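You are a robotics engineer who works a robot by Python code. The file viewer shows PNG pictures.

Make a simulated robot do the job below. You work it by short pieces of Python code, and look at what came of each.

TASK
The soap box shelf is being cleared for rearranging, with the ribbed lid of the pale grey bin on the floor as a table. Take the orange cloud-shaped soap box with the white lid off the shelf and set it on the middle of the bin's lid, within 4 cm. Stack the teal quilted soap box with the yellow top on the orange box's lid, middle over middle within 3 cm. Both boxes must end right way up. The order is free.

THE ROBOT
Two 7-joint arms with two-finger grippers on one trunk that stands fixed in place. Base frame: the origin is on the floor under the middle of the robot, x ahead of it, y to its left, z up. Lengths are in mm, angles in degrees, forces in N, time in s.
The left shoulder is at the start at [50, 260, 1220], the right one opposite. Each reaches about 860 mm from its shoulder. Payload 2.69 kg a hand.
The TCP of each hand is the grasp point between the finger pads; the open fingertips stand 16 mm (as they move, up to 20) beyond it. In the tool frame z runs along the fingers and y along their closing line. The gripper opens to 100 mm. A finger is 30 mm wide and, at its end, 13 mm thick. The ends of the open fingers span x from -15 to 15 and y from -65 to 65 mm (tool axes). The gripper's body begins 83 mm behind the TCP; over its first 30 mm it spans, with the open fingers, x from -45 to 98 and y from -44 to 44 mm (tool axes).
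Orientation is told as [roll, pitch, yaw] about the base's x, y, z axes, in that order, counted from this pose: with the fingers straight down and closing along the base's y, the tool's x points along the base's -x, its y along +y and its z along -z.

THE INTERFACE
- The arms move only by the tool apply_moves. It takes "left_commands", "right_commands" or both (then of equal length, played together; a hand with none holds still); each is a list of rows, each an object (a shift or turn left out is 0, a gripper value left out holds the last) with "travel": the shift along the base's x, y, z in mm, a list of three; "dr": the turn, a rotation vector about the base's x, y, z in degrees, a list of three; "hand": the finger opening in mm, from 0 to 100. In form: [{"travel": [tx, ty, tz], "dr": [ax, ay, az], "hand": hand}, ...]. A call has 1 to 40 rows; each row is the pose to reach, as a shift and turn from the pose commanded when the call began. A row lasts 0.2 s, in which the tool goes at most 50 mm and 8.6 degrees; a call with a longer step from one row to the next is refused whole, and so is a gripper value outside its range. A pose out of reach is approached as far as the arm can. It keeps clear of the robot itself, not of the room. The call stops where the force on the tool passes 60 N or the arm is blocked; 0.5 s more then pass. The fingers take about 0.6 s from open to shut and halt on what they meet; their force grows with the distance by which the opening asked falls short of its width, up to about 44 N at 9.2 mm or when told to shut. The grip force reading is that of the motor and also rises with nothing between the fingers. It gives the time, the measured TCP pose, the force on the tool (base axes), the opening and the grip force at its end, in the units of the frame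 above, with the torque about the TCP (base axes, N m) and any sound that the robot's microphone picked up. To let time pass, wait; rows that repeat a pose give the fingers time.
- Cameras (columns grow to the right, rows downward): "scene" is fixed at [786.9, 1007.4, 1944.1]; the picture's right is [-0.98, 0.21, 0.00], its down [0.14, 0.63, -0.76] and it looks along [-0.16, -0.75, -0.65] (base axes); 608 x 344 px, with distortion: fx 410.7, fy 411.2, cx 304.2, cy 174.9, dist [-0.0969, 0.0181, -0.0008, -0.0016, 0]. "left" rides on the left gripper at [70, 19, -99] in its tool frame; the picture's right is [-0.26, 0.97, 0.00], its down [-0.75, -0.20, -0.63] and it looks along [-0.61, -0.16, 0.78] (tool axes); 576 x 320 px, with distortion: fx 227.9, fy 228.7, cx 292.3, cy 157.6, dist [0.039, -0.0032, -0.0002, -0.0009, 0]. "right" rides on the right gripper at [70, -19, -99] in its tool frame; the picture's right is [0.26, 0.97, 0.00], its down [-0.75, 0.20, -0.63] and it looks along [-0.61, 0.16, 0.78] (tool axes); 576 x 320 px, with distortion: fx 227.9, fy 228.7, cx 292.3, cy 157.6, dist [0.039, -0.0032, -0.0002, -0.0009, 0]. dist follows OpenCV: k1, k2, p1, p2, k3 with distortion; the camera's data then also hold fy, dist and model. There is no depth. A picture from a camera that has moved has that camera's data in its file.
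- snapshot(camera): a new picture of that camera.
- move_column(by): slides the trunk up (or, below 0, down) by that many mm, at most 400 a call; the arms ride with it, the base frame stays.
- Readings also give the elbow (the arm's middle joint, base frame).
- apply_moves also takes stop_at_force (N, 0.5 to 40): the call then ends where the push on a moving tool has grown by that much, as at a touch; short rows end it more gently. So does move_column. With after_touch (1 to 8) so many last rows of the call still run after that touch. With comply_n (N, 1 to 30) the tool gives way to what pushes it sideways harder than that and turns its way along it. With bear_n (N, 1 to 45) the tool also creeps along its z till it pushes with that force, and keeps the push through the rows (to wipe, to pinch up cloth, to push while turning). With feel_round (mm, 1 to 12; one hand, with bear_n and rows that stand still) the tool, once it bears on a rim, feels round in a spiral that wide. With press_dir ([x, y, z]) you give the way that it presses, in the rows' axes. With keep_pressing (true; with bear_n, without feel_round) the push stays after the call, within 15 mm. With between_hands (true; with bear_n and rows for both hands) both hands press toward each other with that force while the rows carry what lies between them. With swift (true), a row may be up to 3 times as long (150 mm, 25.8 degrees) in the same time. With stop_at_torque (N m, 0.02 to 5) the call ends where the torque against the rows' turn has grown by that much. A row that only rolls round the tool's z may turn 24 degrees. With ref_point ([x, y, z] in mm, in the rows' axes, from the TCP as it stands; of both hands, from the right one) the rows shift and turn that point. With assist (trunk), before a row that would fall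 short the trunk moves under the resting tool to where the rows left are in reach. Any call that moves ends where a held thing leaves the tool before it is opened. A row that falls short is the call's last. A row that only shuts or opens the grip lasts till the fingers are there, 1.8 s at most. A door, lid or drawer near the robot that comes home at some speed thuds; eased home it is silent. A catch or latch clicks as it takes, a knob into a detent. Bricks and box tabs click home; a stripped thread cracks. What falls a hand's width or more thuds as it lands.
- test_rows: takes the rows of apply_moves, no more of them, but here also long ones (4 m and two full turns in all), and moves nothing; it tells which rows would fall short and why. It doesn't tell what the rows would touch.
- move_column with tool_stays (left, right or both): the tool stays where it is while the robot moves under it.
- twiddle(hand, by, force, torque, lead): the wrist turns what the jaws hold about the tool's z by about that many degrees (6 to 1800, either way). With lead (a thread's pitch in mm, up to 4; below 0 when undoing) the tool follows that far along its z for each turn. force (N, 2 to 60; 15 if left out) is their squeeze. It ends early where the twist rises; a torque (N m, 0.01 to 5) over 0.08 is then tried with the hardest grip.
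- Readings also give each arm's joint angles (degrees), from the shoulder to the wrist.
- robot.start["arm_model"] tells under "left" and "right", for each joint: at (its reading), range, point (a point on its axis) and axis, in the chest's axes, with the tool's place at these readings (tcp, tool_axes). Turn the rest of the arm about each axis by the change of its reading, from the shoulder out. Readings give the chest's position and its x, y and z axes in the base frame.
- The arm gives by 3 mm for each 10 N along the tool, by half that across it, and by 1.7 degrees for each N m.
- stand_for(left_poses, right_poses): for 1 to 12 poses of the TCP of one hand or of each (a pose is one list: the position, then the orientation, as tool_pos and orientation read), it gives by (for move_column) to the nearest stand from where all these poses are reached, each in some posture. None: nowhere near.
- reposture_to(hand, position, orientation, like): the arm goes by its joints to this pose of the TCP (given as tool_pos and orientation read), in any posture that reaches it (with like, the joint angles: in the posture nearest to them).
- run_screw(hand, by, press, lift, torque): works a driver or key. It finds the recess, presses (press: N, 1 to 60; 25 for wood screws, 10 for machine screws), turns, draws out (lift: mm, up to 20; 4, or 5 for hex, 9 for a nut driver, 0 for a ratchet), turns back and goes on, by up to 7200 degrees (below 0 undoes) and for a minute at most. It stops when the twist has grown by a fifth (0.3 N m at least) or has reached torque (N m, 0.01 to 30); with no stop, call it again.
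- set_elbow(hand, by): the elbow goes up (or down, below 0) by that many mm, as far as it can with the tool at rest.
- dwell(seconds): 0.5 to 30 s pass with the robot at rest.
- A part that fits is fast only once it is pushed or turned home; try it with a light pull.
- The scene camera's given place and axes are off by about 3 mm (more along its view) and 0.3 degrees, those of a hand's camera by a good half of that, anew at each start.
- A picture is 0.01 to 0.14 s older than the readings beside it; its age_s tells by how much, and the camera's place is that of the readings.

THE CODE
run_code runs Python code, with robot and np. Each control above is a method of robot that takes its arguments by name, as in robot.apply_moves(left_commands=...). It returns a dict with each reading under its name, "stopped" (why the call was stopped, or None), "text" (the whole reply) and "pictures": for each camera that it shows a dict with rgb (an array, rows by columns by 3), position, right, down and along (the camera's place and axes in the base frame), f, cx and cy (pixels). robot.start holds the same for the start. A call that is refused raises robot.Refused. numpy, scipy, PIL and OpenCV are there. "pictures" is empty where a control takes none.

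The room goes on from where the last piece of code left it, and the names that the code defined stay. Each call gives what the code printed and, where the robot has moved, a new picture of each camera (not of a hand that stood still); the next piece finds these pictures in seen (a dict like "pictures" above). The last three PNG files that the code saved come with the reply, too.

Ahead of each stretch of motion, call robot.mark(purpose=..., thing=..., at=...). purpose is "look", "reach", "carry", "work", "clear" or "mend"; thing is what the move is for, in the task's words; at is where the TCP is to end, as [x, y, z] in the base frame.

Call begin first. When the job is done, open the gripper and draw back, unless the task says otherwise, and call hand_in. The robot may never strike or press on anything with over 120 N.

Request:
begin()

```text
The code runs in /workdir/runs/start0.
clock: 0.0
left_tool_pos: [445.1, -15.5, 1164.1]
left_orientation: [0.0, 0.0, 0.0]
left_ft_force: [-0.1, 1.9, -0.1]
left_ft_torque: [0.0, -0.01, 0.01]
left_grip_width: 99.8
left_grip_force: 0.1
left_joint angles: [107.0, 8.9, -85.4, 85.8, -73.6, 98.2, -101.3]
left_elbow: [363.2, 290.0, 1319.3]
right_tool_pos: [386.6, -480.2, 1192.4]
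right_orientation: [0.0, 0.0, 0.0]
right_ft_force: [-0.2, -0.1, -0.3]
right_ft_torque: [0.01, -0.02, -0.05]
right_grip_width: 99.9
right_grip_force: 0.1
right_joint angles: [-3.2, 115.0, 14.6, 102.3, 116.8, -94.6, 17.4]
right_elbow: [77.4, -557.3, 1363.4]
trunk travel left (down, up): [-278.0, 45.0]
chest position: [0.8, 0.5, 1221.1]
chest axes: [[1.0, 0.0, 0.0], [0.0, 1.0, 0.0], [0.0, 0.0, 1.0]]
at 0 s; pictures: scene, right, left
```

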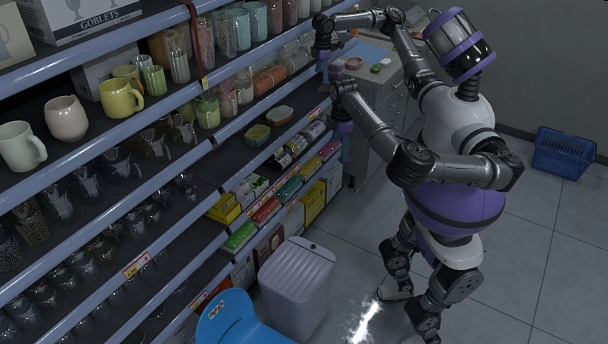

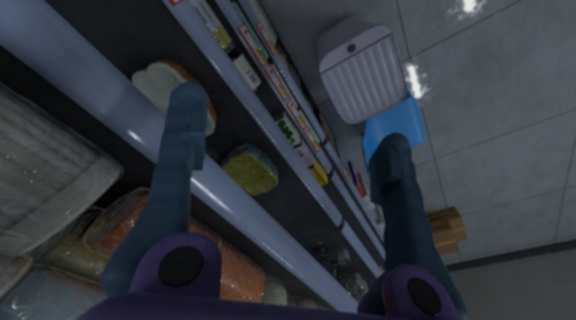

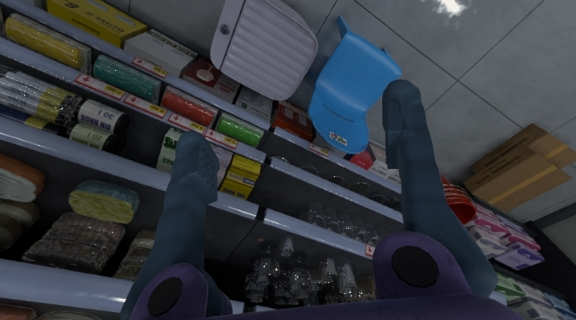

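```python
import cv2, pickle
from PIL import Image
print(robot.start.keys())
P=robot.start['pictures']
for k,v in P.items():
    print(k,{a:b for a,b in v.items() if a!='rgb'})
    Image.fromarray(v['rgb']).resize((v['rgb'].shape[1]*3,v['rgb'].shape[0]*3),Image.BICUBIC).save(k+'.png')
print(robot.start['arm_model'])
print(robot.start['text'])
```

```text
dict_keys(['stopped', 'text', 'clock', 'left_tool_pos', 'left_orientation', 'left_ft_force', 'left_ft_torque', 'left_grip_width', 'left_grip_force', 'left_joint angles', 'left_elbow', 'right_tool_pos', 'right_orientation', 'right_ft_force', 'right_ft_torque', 'right_grip_width', 'right_grip_force', 'right_joint angles', 'right_elbow', 'trunk travel left (down, up)', 'chest position', 'chest axes', 'pictures', 'arm_model'])
scene {'position': array([ 786.9, 1007.4, 1944.1]), 'right': array([-0.9776,  0.2104,  0.    ]), 'down': array([ 0.1359,  0.6316, -0.7633]), 'along': array([-0.1606, -0.7462, -0.6461]), 'f': 410.7, 'cx': 304.2, 'cy': 174.9, 'fy': 411.2, 'dist': array([-0.0969,  0.0181, -0.0008, -0.0016,  0.    ]), 'model': 'radial', 'age_s': 0.093}
right {'position': array([ 316.8, -495.5, 1291.4]), 'right': array([-2.579e-01,  9.662e-01,  3.000e-04]), 'down': array([0.7502, 0.2001, 0.6301]), 'along': array([ 0.6087,  0.1628, -0.7765]), 'f': 227.9, 'cx': 292.3, 'cy': 157.6, 'fy': 228.7, 'dist': array([ 0.039 , -0.0032, -0.0002, -0.0009,  0.    ]), 'model': 'radial', 'age_s': 0.07}
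left {'position': array([ 375.6,    4.5, 1262. ]), 'right': array([2.570e-01, 9.664e-01, 6.000e-04]), 'down': array([ 0.7495, -0.1997,  0.6311]), 'along': array([ 0.6101, -0.1618, -0.7756]), 'f': 227.9, 'cx': 292.3, 'cy': 157.6, 'fy': 228.7, 'dist': array([ 0.039 , -0.0032, -0.0002, -0.0009,  0.    ]), 'model': 'radial', 'age_s': 0.085}
{'left': {'at': [107.03, 8.91, -85.37, 85.75, -73.61, 98.25, -101.26], 'range': [[-66.0, 170.0], [-23.0, 147.0], [-147.0, 147.0], [2.0, 144.0], [-164.0, 164.0], [-115.0, 115.0], [-172.0, 172.0]], 'point': [[50.0, 191.4, 0.0], [50.0, 260.0, 0.0], [143.5, 275.3, 28.6], [364.2, 291.4, 97.9], [402.7, 196.6, 118.2], [444.8, -14.6, 149.4], [444.8, -14.6, 94.4]], 'axis': [[0.0, -1.0, 0.0], [-0.2928, 0.0, 0.9562], [-0.9446, -0.1549, -0.2893], [0.3038, -0.0798, -0.9494], [-0.1936, 0.9705, -0.1436], [0.9807, 0.1957, 0.0002], [-0.0002, 0.0001, 1.0]], 'slides': [False, False, False, False, False, False, False], 'tcp': [444.9, -14.6, -55.6], 'tool_axes': [[-1.0, -0.0004, -0.0002], [-0.0004, 1.0, -0.0001], [0.0002, -0.0001, -1.0]]}, 'right': {'at': [-3.25, 115.03, 14.65, 102.35, 116.81, -94.56, 17.42], 'range': [[-66.0, 170.0], [-23.0, 147.0], [-147.0, 147.0], [2.0, 144.0], [-164.0, 164.0], [-115.0, 115.0], [-172.0, 172.0]], 'point': [[50.0, -191.4, 0.0], [50.0, -260.0, 0.0], [52.4, -349.7, 41.8], [77.5, -556.9, 142.9], [179.5, -543.6, 160.0], [386.5, -478.7, 177.3], [386.5, -478.7, 122.3]], 'axis': [[0.0, -1.0, 0.0], [-0.9984, 0.0, 0.0566], [0.024, -0.9061, 0.4224], [-0.2028, 0.4093, 0.8896], [0.9512, 0.2983, 0.0796], [0.2992, -0.9542, 0.0003], [0.0003, -0.0002, -1.0]], 'slides': [False, False, False, False, False, False, False], 'tcp': [386.6, -478.7, -27.7], 'tool_axes': [[-1.0, 0.0001, -0.0003], [0.0001, 1.0, -0.0002], [0.0003, -0.0002, -1.0]]}}
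clock: 0.0
left_tool_pos: [445.1, -15.5, 1164.1]
left_orientation: [0.0, 0.0, 0.0]
left_ft_force: [-0.1, 1.9, -0.1]
left_ft_torque: [0.0, -0.01, 0.01]
left_grip_width: 99.8
left_grip_force: 0.1
left_joint angles: [107.0, 8.9, -85.4, 85.8, -73.6, 98.2, -101.3]
left_elbow: [363.2, 290.0, 1319.3]
right_tool_pos: [386.6, -480.2, 1192.4]
right_orientation: [0.0, 0.0, 0.0]
right_ft_force: [-0.2, -0.1, -0.3]
right_ft_torque: [0.01, -0.02, -0.05]
right_grip_width: 99.9
right_grip_force: 0.1
right_joint angles: [-3.2, 115.0, 14.6, 102.3, 116.8, -94.6, 17.4]
right_elbow: [77.4, -557.3, 1363.4]
trunk travel left (down, up): [-278.0, 45.0]
chest position: [0.8, 0.5, 1221.1]
chest axes: [[1.0, 0.0, 0.0], [0.0, 1.0, 0.0], [0.0, 0.0, 1.0]]
at 0 s; pictures: scene.png, right.png, left.png
```

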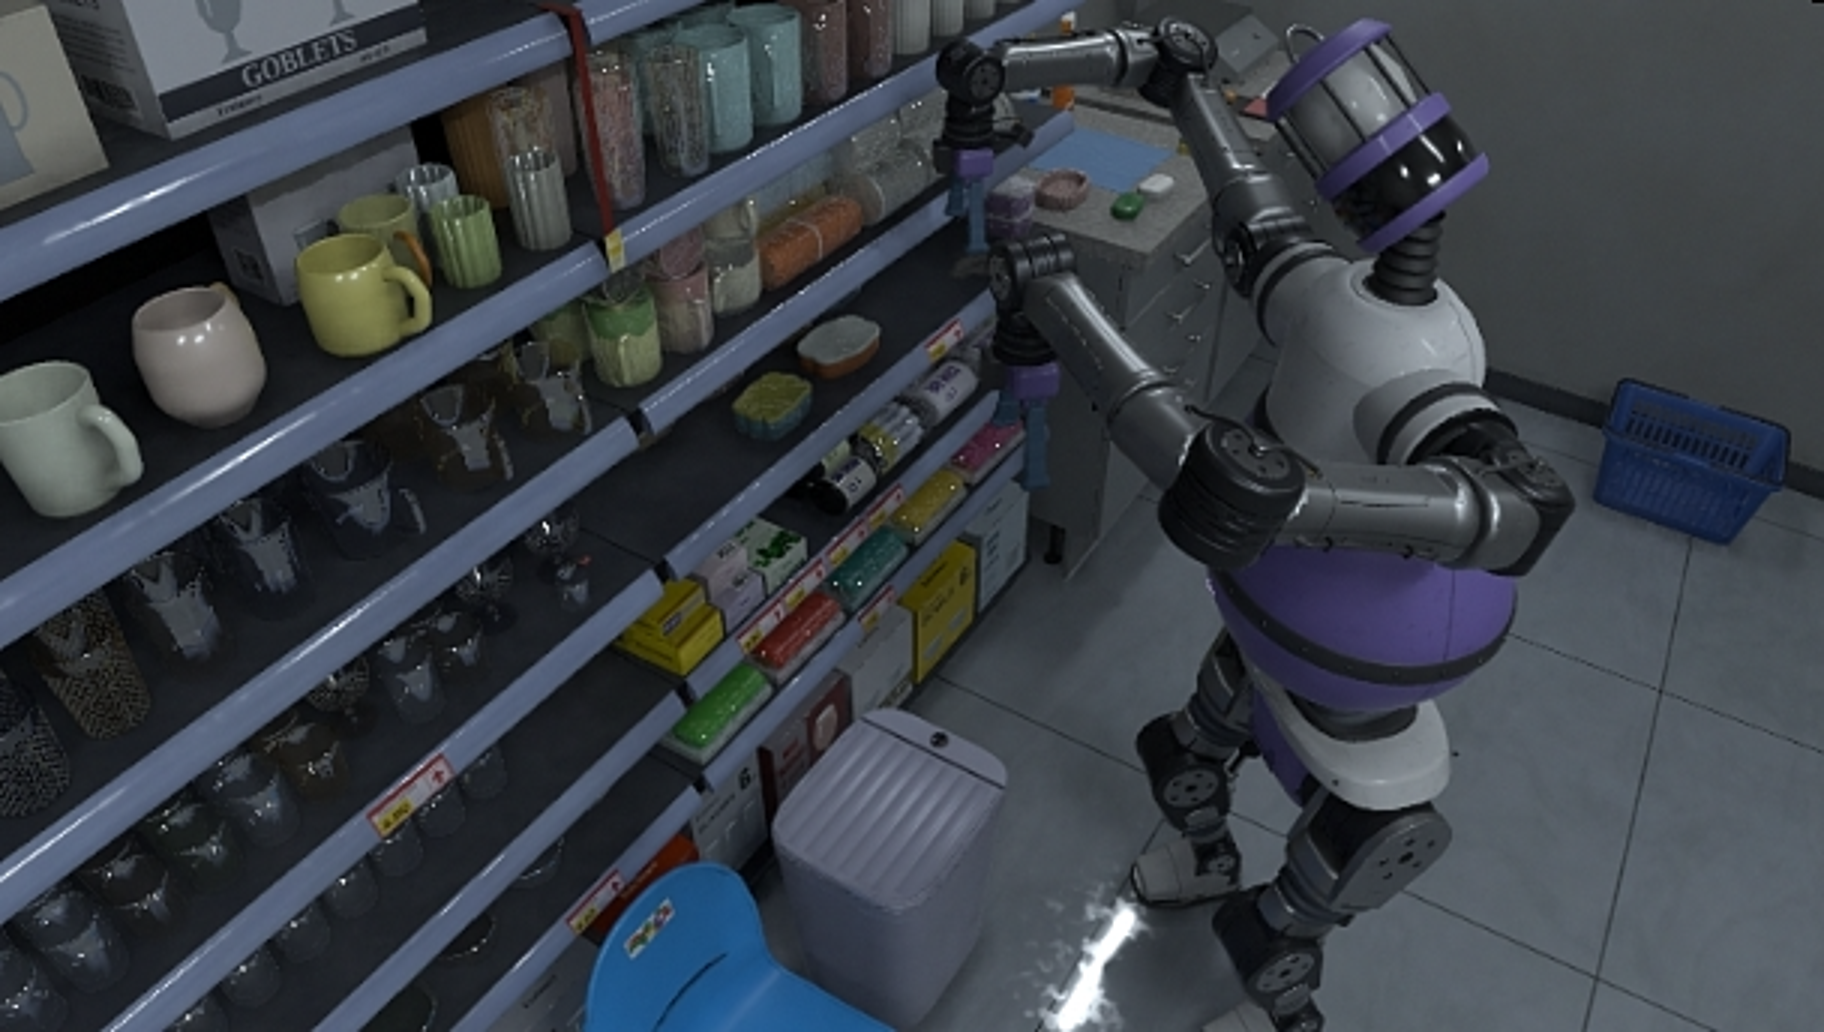

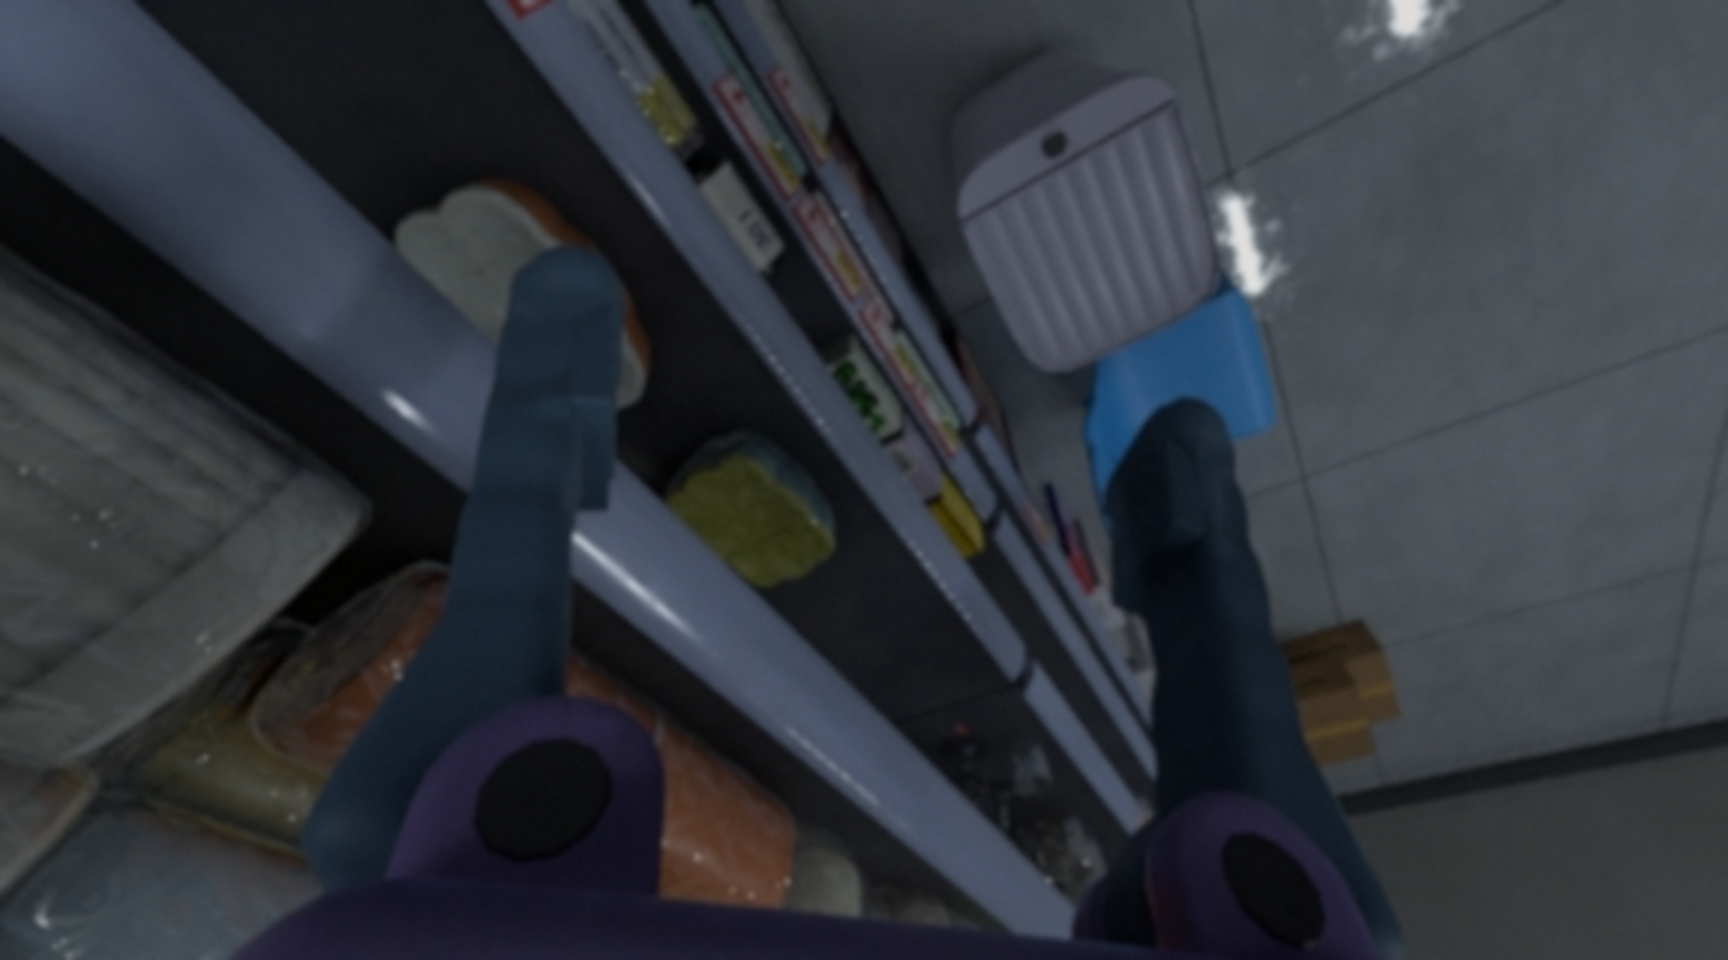

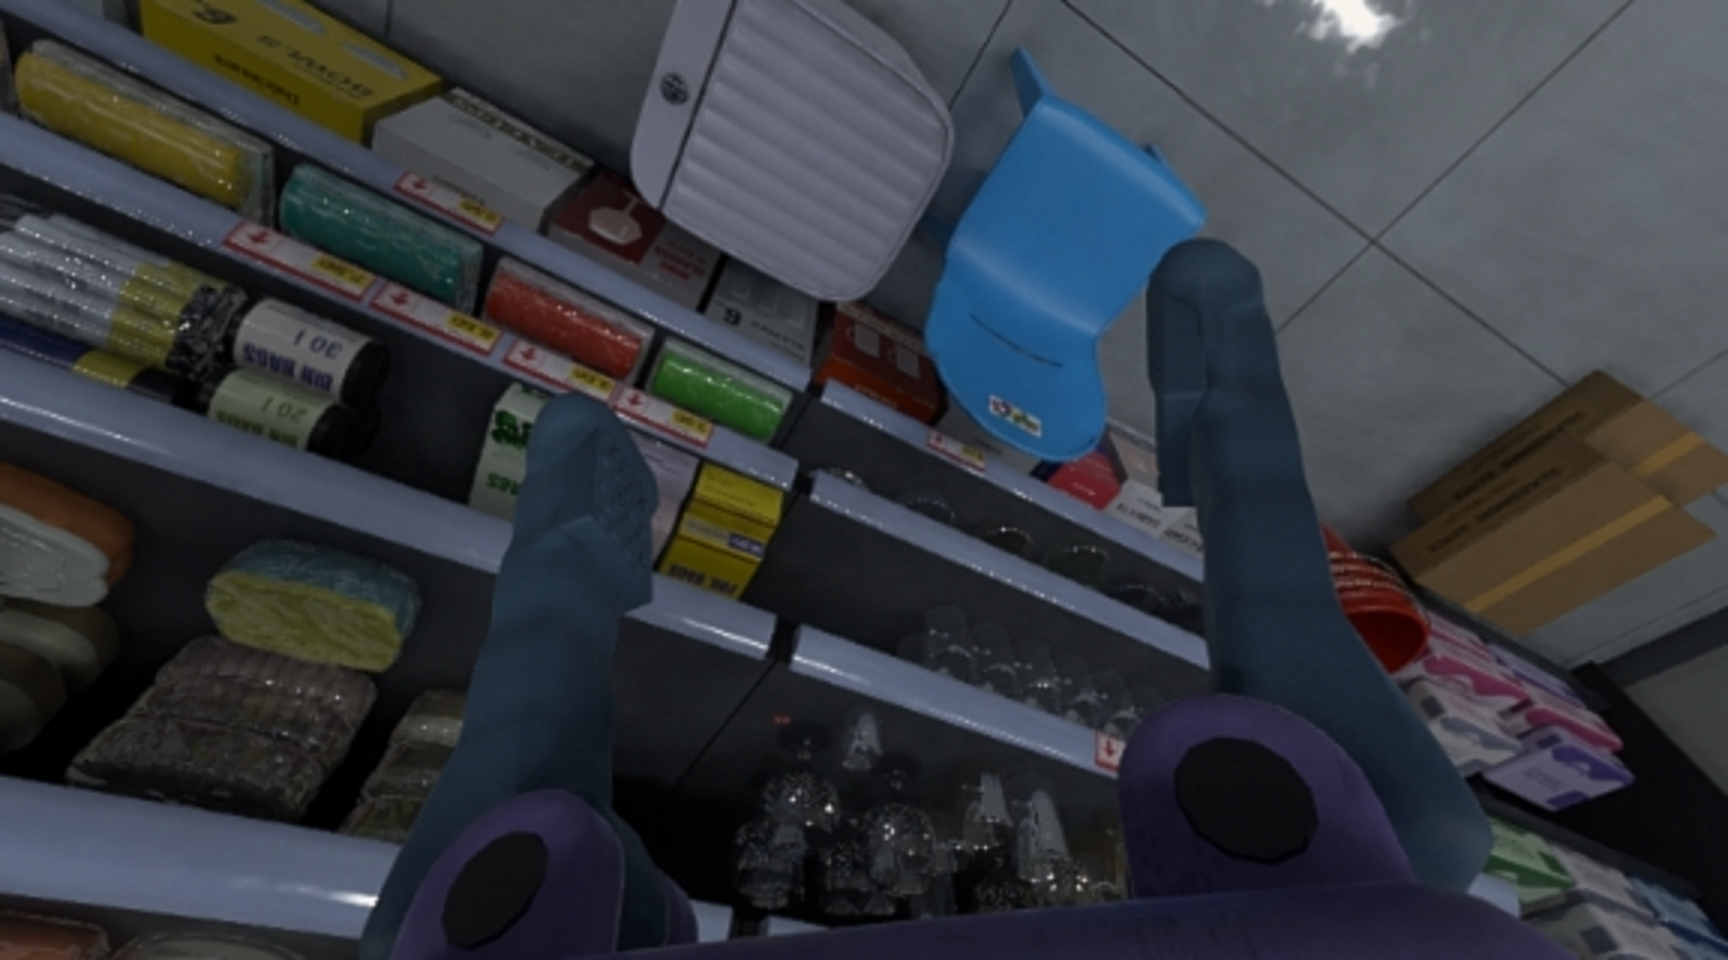

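```python
from scipy.spatial.transform import Rotation as Rot
from scipy.optimize import least_squares
from PIL import ImageDraw
np.set_printoptions(precision=1,suppress=True,linewidth=150)
def K(c): return np.array([[c['f'],0,c['cx']],[0,c['fy'],c['cy']],[0,0,1.]])
def CR(c): return np.array([c['right'],c['down'],c['along']])
def ray(c,uv):
    p=cv2.undistortPointsIter(np.array([[uv]],float),K(c),np.array(c['dist'],float),None,None,(3,50,1e-9))[0,0]
    d=CR(c).T@np.array([p[0],p[1],1]); return np.array(c['position'],float),d/np.linalg.norm(d)
def proj(c,X):
    X=np.atleast_2d(np.array(X,float)); Q=(X-c['position'])@CR(c).T
    return cv2.projectPoints(Q,np.zeros(3),np.zeros(3),K(c),np.array(c['dist'],float))[0][:,0]
def tri(*obs):
    A=np.zeros((3,3));b=np.zeros(3)
    for c,uv in obs:
        o,d=ray(c,uv);M=np.eye(3)-np.outer(d,d);A+=M;b+=M@o
    X=np.linalg.solve(A,b)
    return X,[float(np.round(np.linalg.norm(proj(c,X)[0]-uv),1)) for c,uv in obs]
def onz(c,uv,z):
    o,d=ray(c,uv);return o+d*(z-o[2])/d[2]
def crop(c,box,s,name,gain=1.0,gamma=1.0,pts=None,step=10):
    x0,y0,x1,y1=box
    a=(np.clip((c['rgb'][y0:y1,x0:x1]/255.*gain),0,1)**gamma*255).astype(np.uint8)
    im=Image.fromarray(a).resize((a.shape[1]*s,a.shape[0]*s),Image.BICUBIC)
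    d=ImageDraw.Draw(im)
    for x in range((x0//step+1)*step,x1,step):
        X=(x-x0+.5)*s; d.line([X,0,X,8],fill='yellow'); d.text((X+2,8),str(x),fill='yellow')
    for y in range((y0//step+1)*step,y1,step):
        Y=(y-y0+.5)*s; d.line([0,Y,8,Y],fill='yellow'); d.text((10,Y-4),str(y),fill='yellow')
    if pts is not None:
        for u,v in proj(c,pts):
            X=(u-x0+.5)*s;Y=(v-y0+.5)*s; d.ellipse([X-2,Y-2,X+2,Y+2],fill='red')
    im.save(name); return im
S0,R0,L0=P['scene'],P['right'],P['left']
crop(S0,(220,85,330,165),12,'a.png',1.5,0.8)
crop(R0,(115,40,300,210),6,'b.png',1.7,0.8)
crop(L0,(0,120,180,290),6,'c.png',1.7,0.8)
print('button',tri((S0,(939/3-.33,739/3-.33)),(R0,(1054/3-.33,144/3-.33)),(L0,(674/3-.33,88/3-.33))))
print('shelf joint',tri((S0,(662/3,572/3)),(R0,(1027/3,672/3)),(L0,(785/3,640/3))))
print('teal',tri((S0,(772/3,396/3)),(R0,(748/3,520/3)),(L0,(303/3,620/3))))
```

```text
button (array([ 470.6, -242.7,  409.1]), [1.3, 1.4, 2.5])
shelf joint (array([ 851.2, -201.2,  877.1]), [1.4, 2.0, 2.7])
teal (array([ 668. , -501.3,  927.2]), [1.5, 1.5, 5.0])
at 0 s; pictures: a.png, b.png, c.png
```

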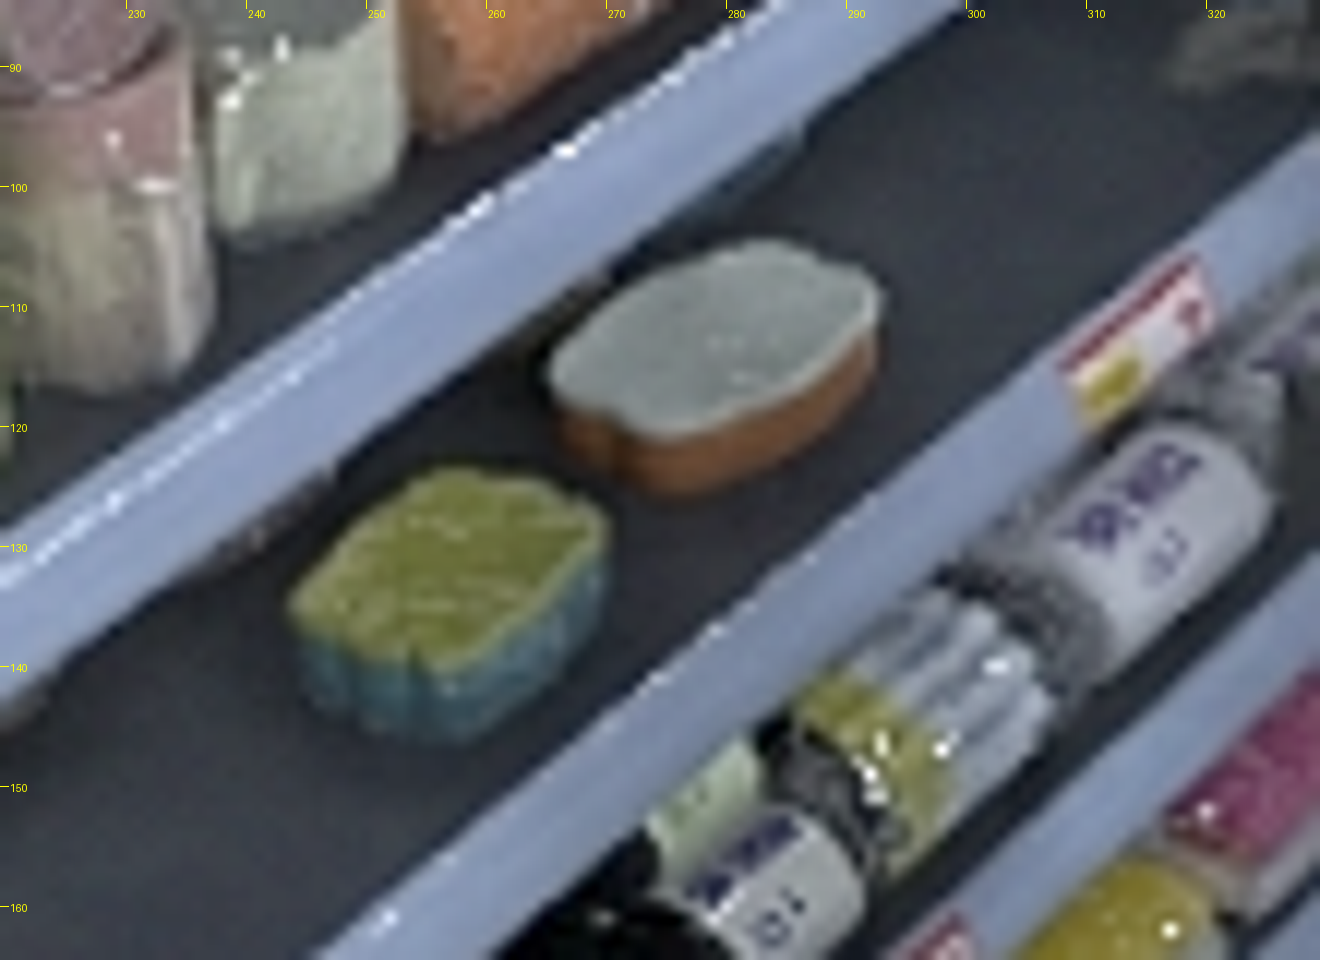

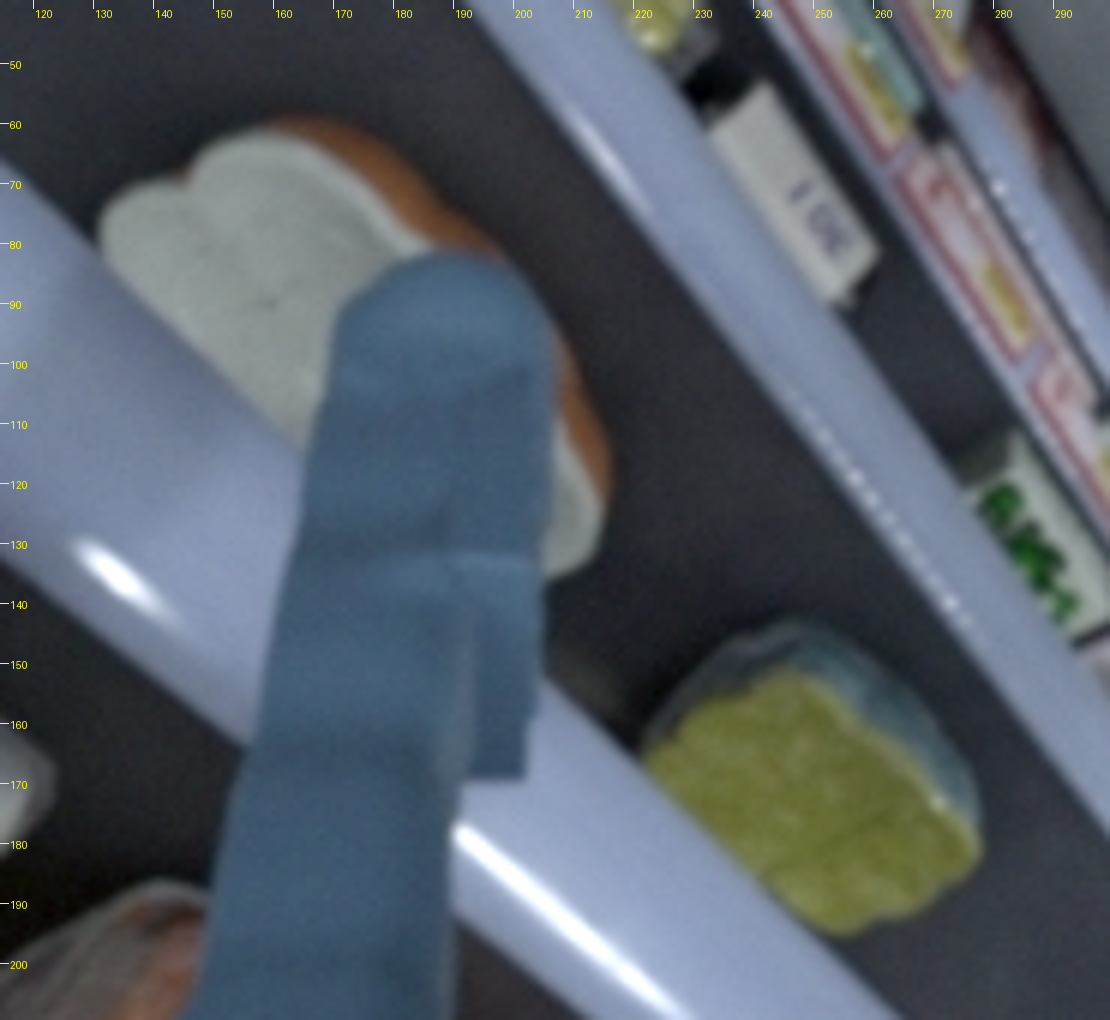

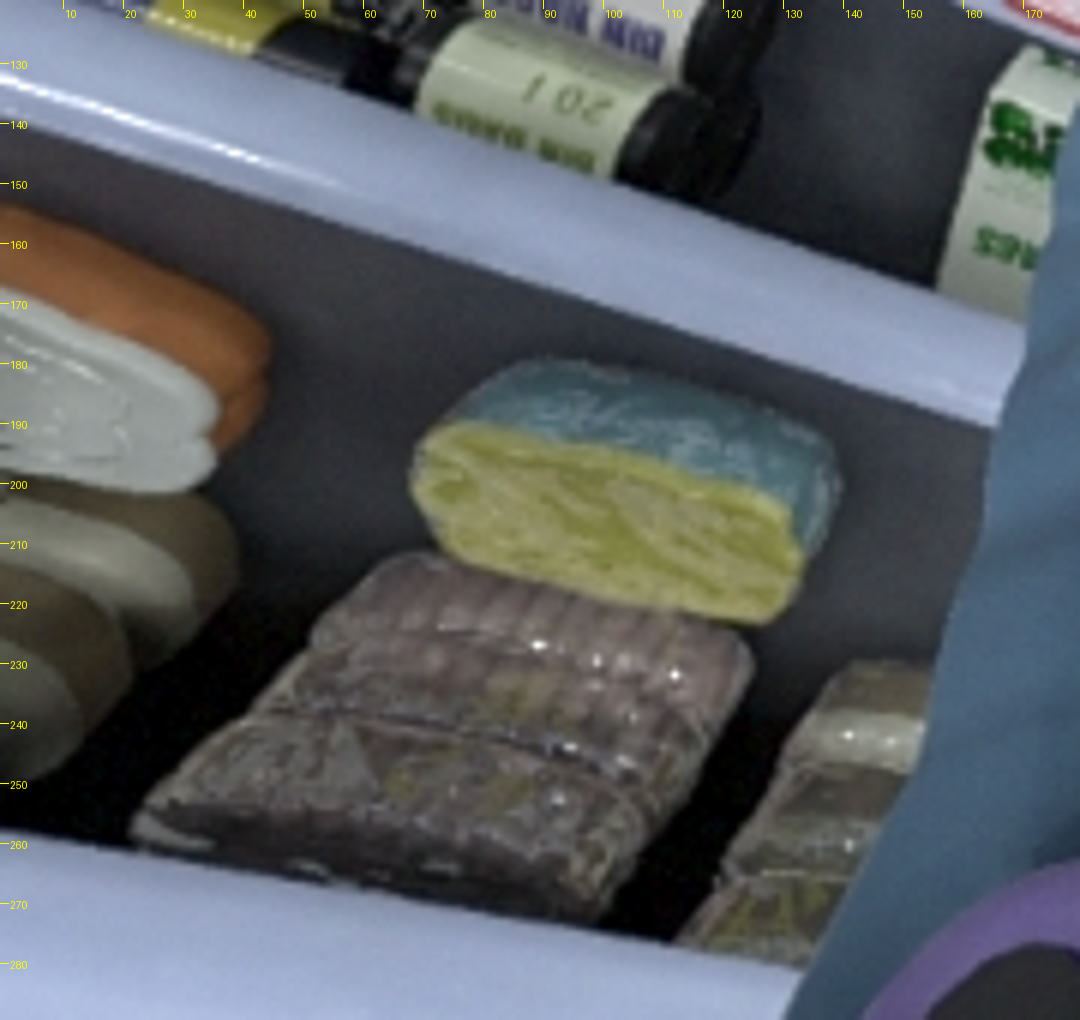

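```python
def avg(cam,n=6):
    ps=[robot.snapshot(camera=cam)['pictures'][cam] for _ in range(n)]
    c=dict(ps[-1]); c['rgb']=np.mean([p['rgb'].astype(float) for p in ps],0); return c
S0,R0,L0=avg('scene'),avg('right'),avg('left')
def ortho(c,z,xr,yr,s=1.0,o=np.zeros(2),ex=np.array([1.,0]),ey=np.array([0,1.]),gain=1.6):
    us=np.arange(xr[0],xr[1],1/s); vs=np.arange(yr[1],yr[0],-1/s)
    U,V=np.meshgrid(us,vs); XY=o+U[...,None]*ex+V[...,None]*ey
    X=np.concatenate([XY,np.full(U.shape+(1,),z)],-1).reshape(-1,3)
    uv=proj(c,X).reshape(U.shape+(2,)).astype(np.float32)
    Q=((X-c['position'])@CR(c).T); ok=(Q[:,2]>0)&(np.hypot(Q[:,0],Q[:,1])<1.7*Q[:,2])
    a=cv2.remap(c['rgb'].astype(np.float32),uv[...,0],uv[...,1],cv2.INTER_CUBIC)
    a[~ok.reshape(U.shape)]=0
    im=Image.fromarray((np.clip(a/255*gain,0,1)**0.8*255).astype(np.uint8)); d=ImageDraw.Draw(im)
    for x in range(int(np.ceil(xr[0]/50))*50,int(xr[1]),50):
        d.text(((x-xr[0])*s+2,2),str(x),fill='yellow')
        for y in range(int(np.ceil(yr[0]/50))*50,int(yr[1]),50):
            X_,Y_=(x-xr[0])*s,(yr[1]-y)*s; d.line([X_-3,Y_,X_+3,Y_],fill='red'); d.line([X_,Y_-3,X_,Y_+3],fill='red')
    for y in range(int(np.ceil(yr[0]/50))*50,int(yr[1]),50): d.text((2,(yr[1]-y)*s-10),str(y),fill='yellow')
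    return im
def hcat(ims,name):
    W=sum(i.width for i in ims);H=max(i.height for i in ims);o=Image.new('RGB',(W,H));x=0
    for i in ims:o.paste(i,(x,0));x+=i.width
    o.save(name);return o
hcat([ortho(c,925,(430,780),(-750,-380),1.7) for c in (S0,R0,L0)],'a.png')
hcat([ortho(c,410,(300,650),(-330,50),1.7) for c in (S0,R0,L0)],'b.png')
crop(S0,(130,30,370,230),6,'c.png',1.5,0.8)
```

```text
at 0 s; pictures: a.png, b.png, c.png
```

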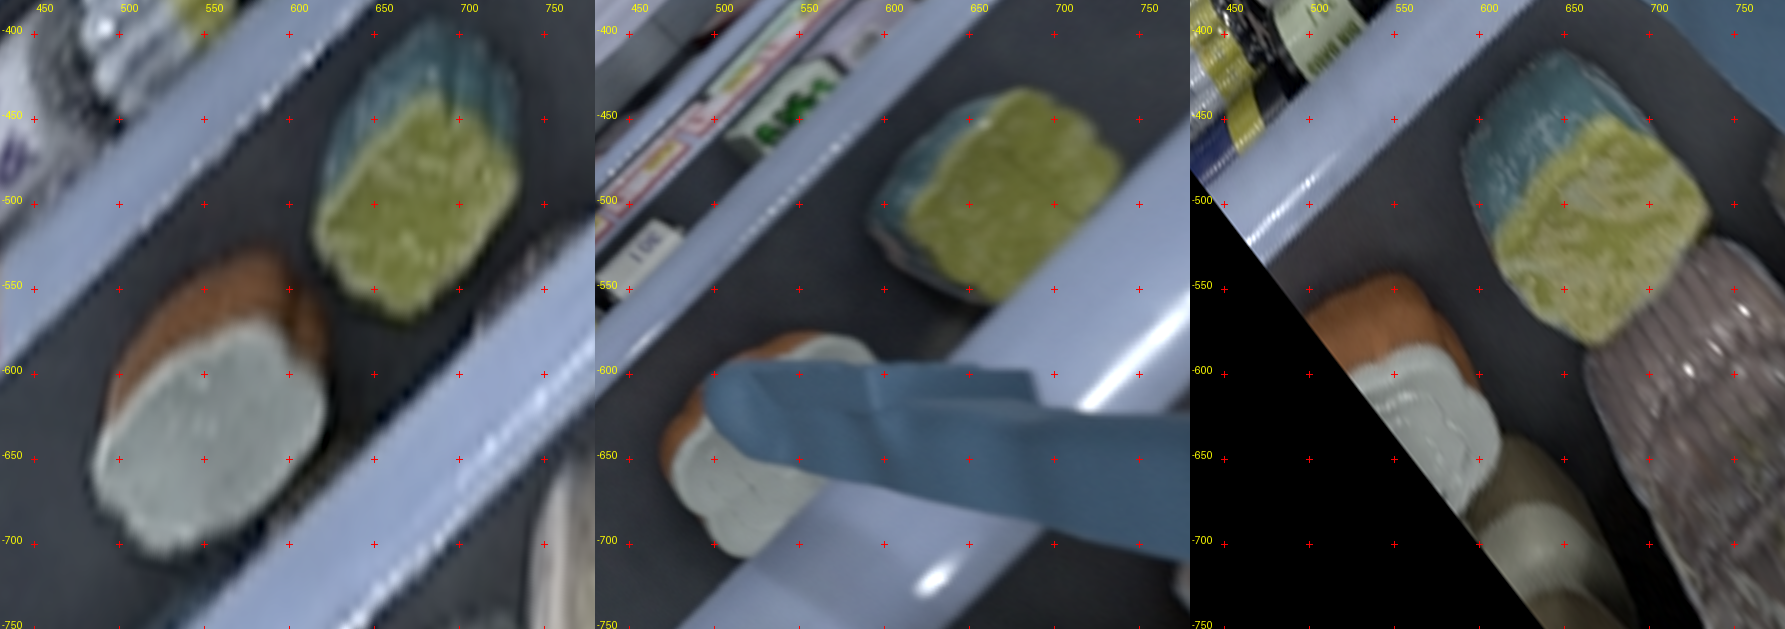

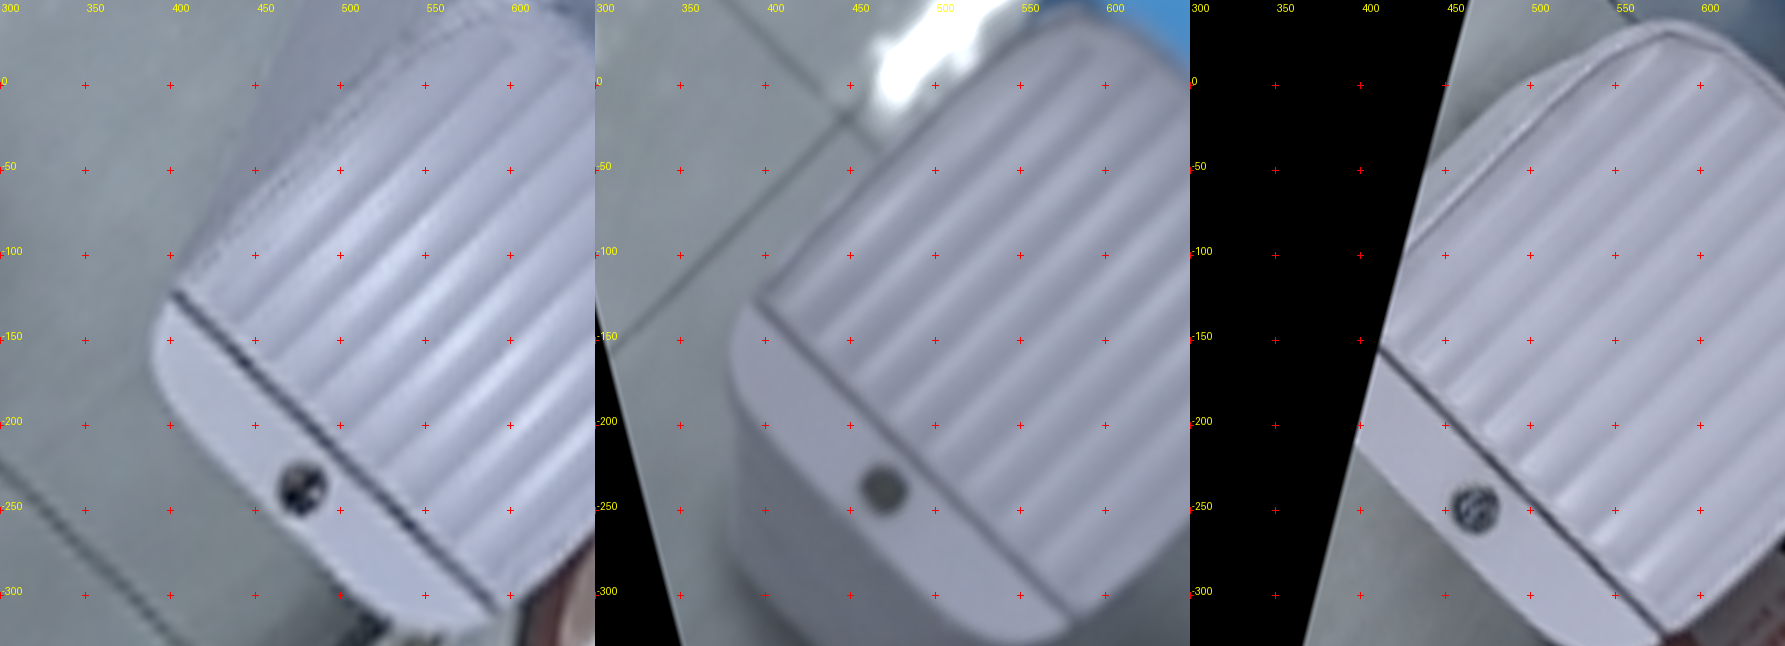

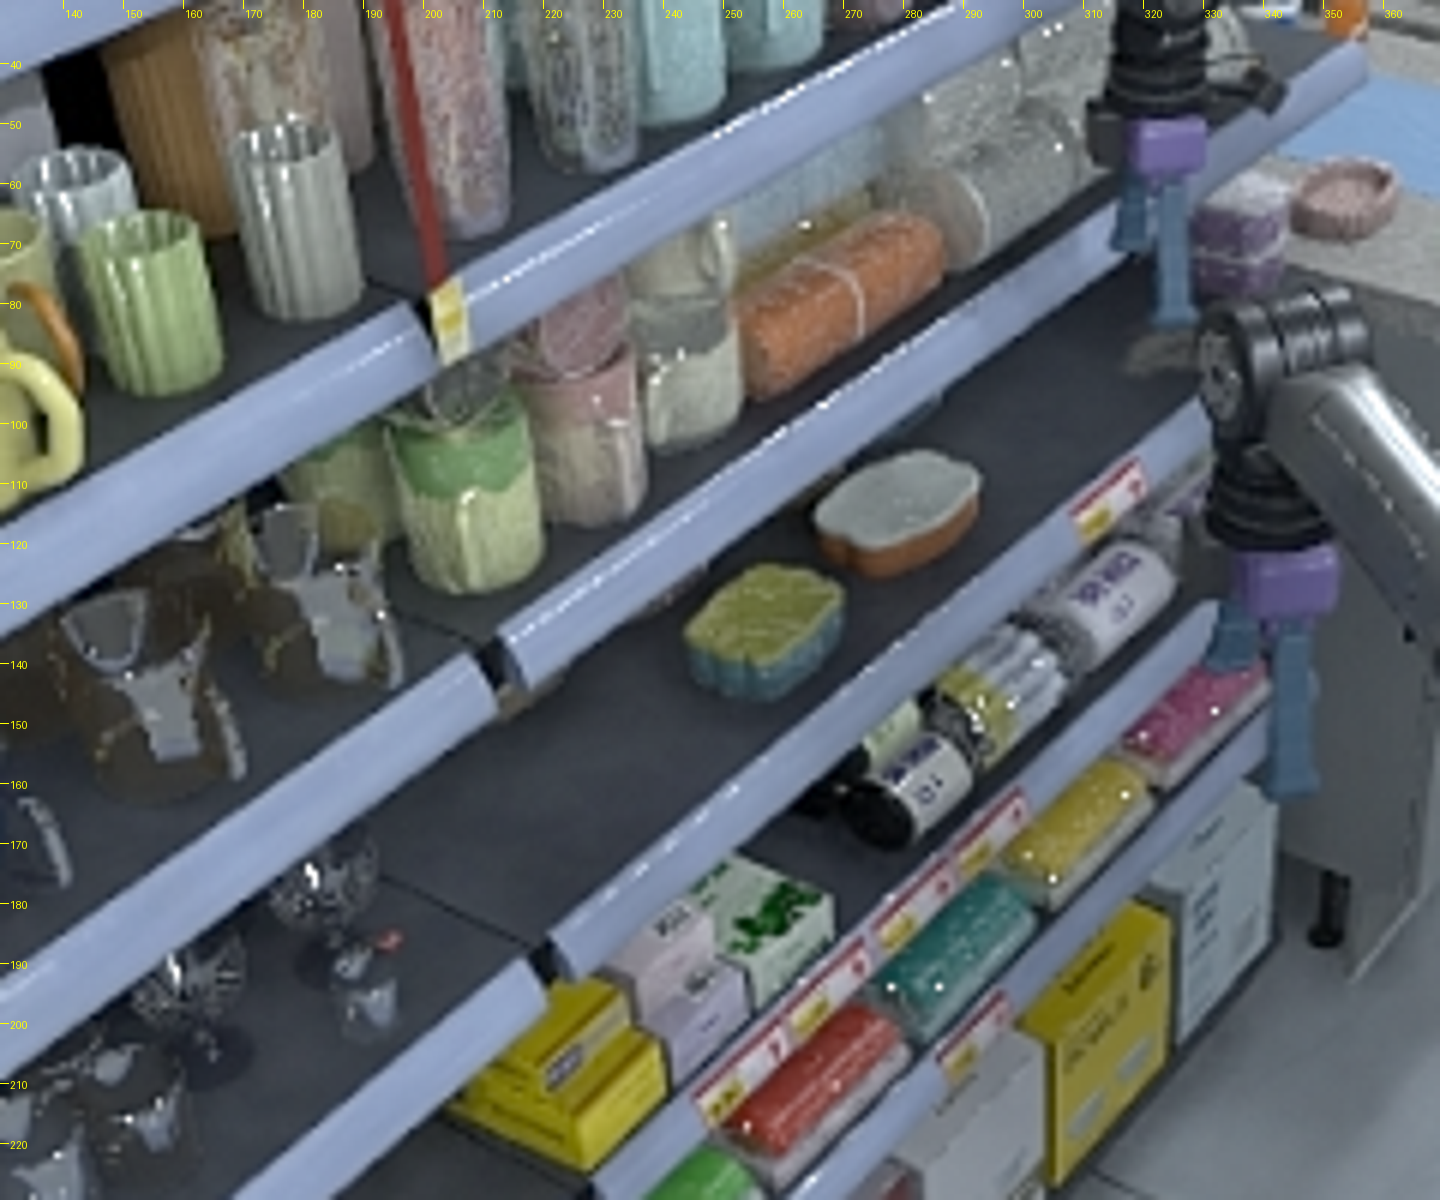

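```python
crop(S0,(190,150,400,320),7,'a.png',1.5,0.8)
crop(R0,(220,10,430,260),5,'b.png',1.7,0.8)
crop(L0,(60,0,400,320),4,'c.png',1.7,0.8)
```

```text
at 0 s; pictures: a.png, b.png, c.png
```

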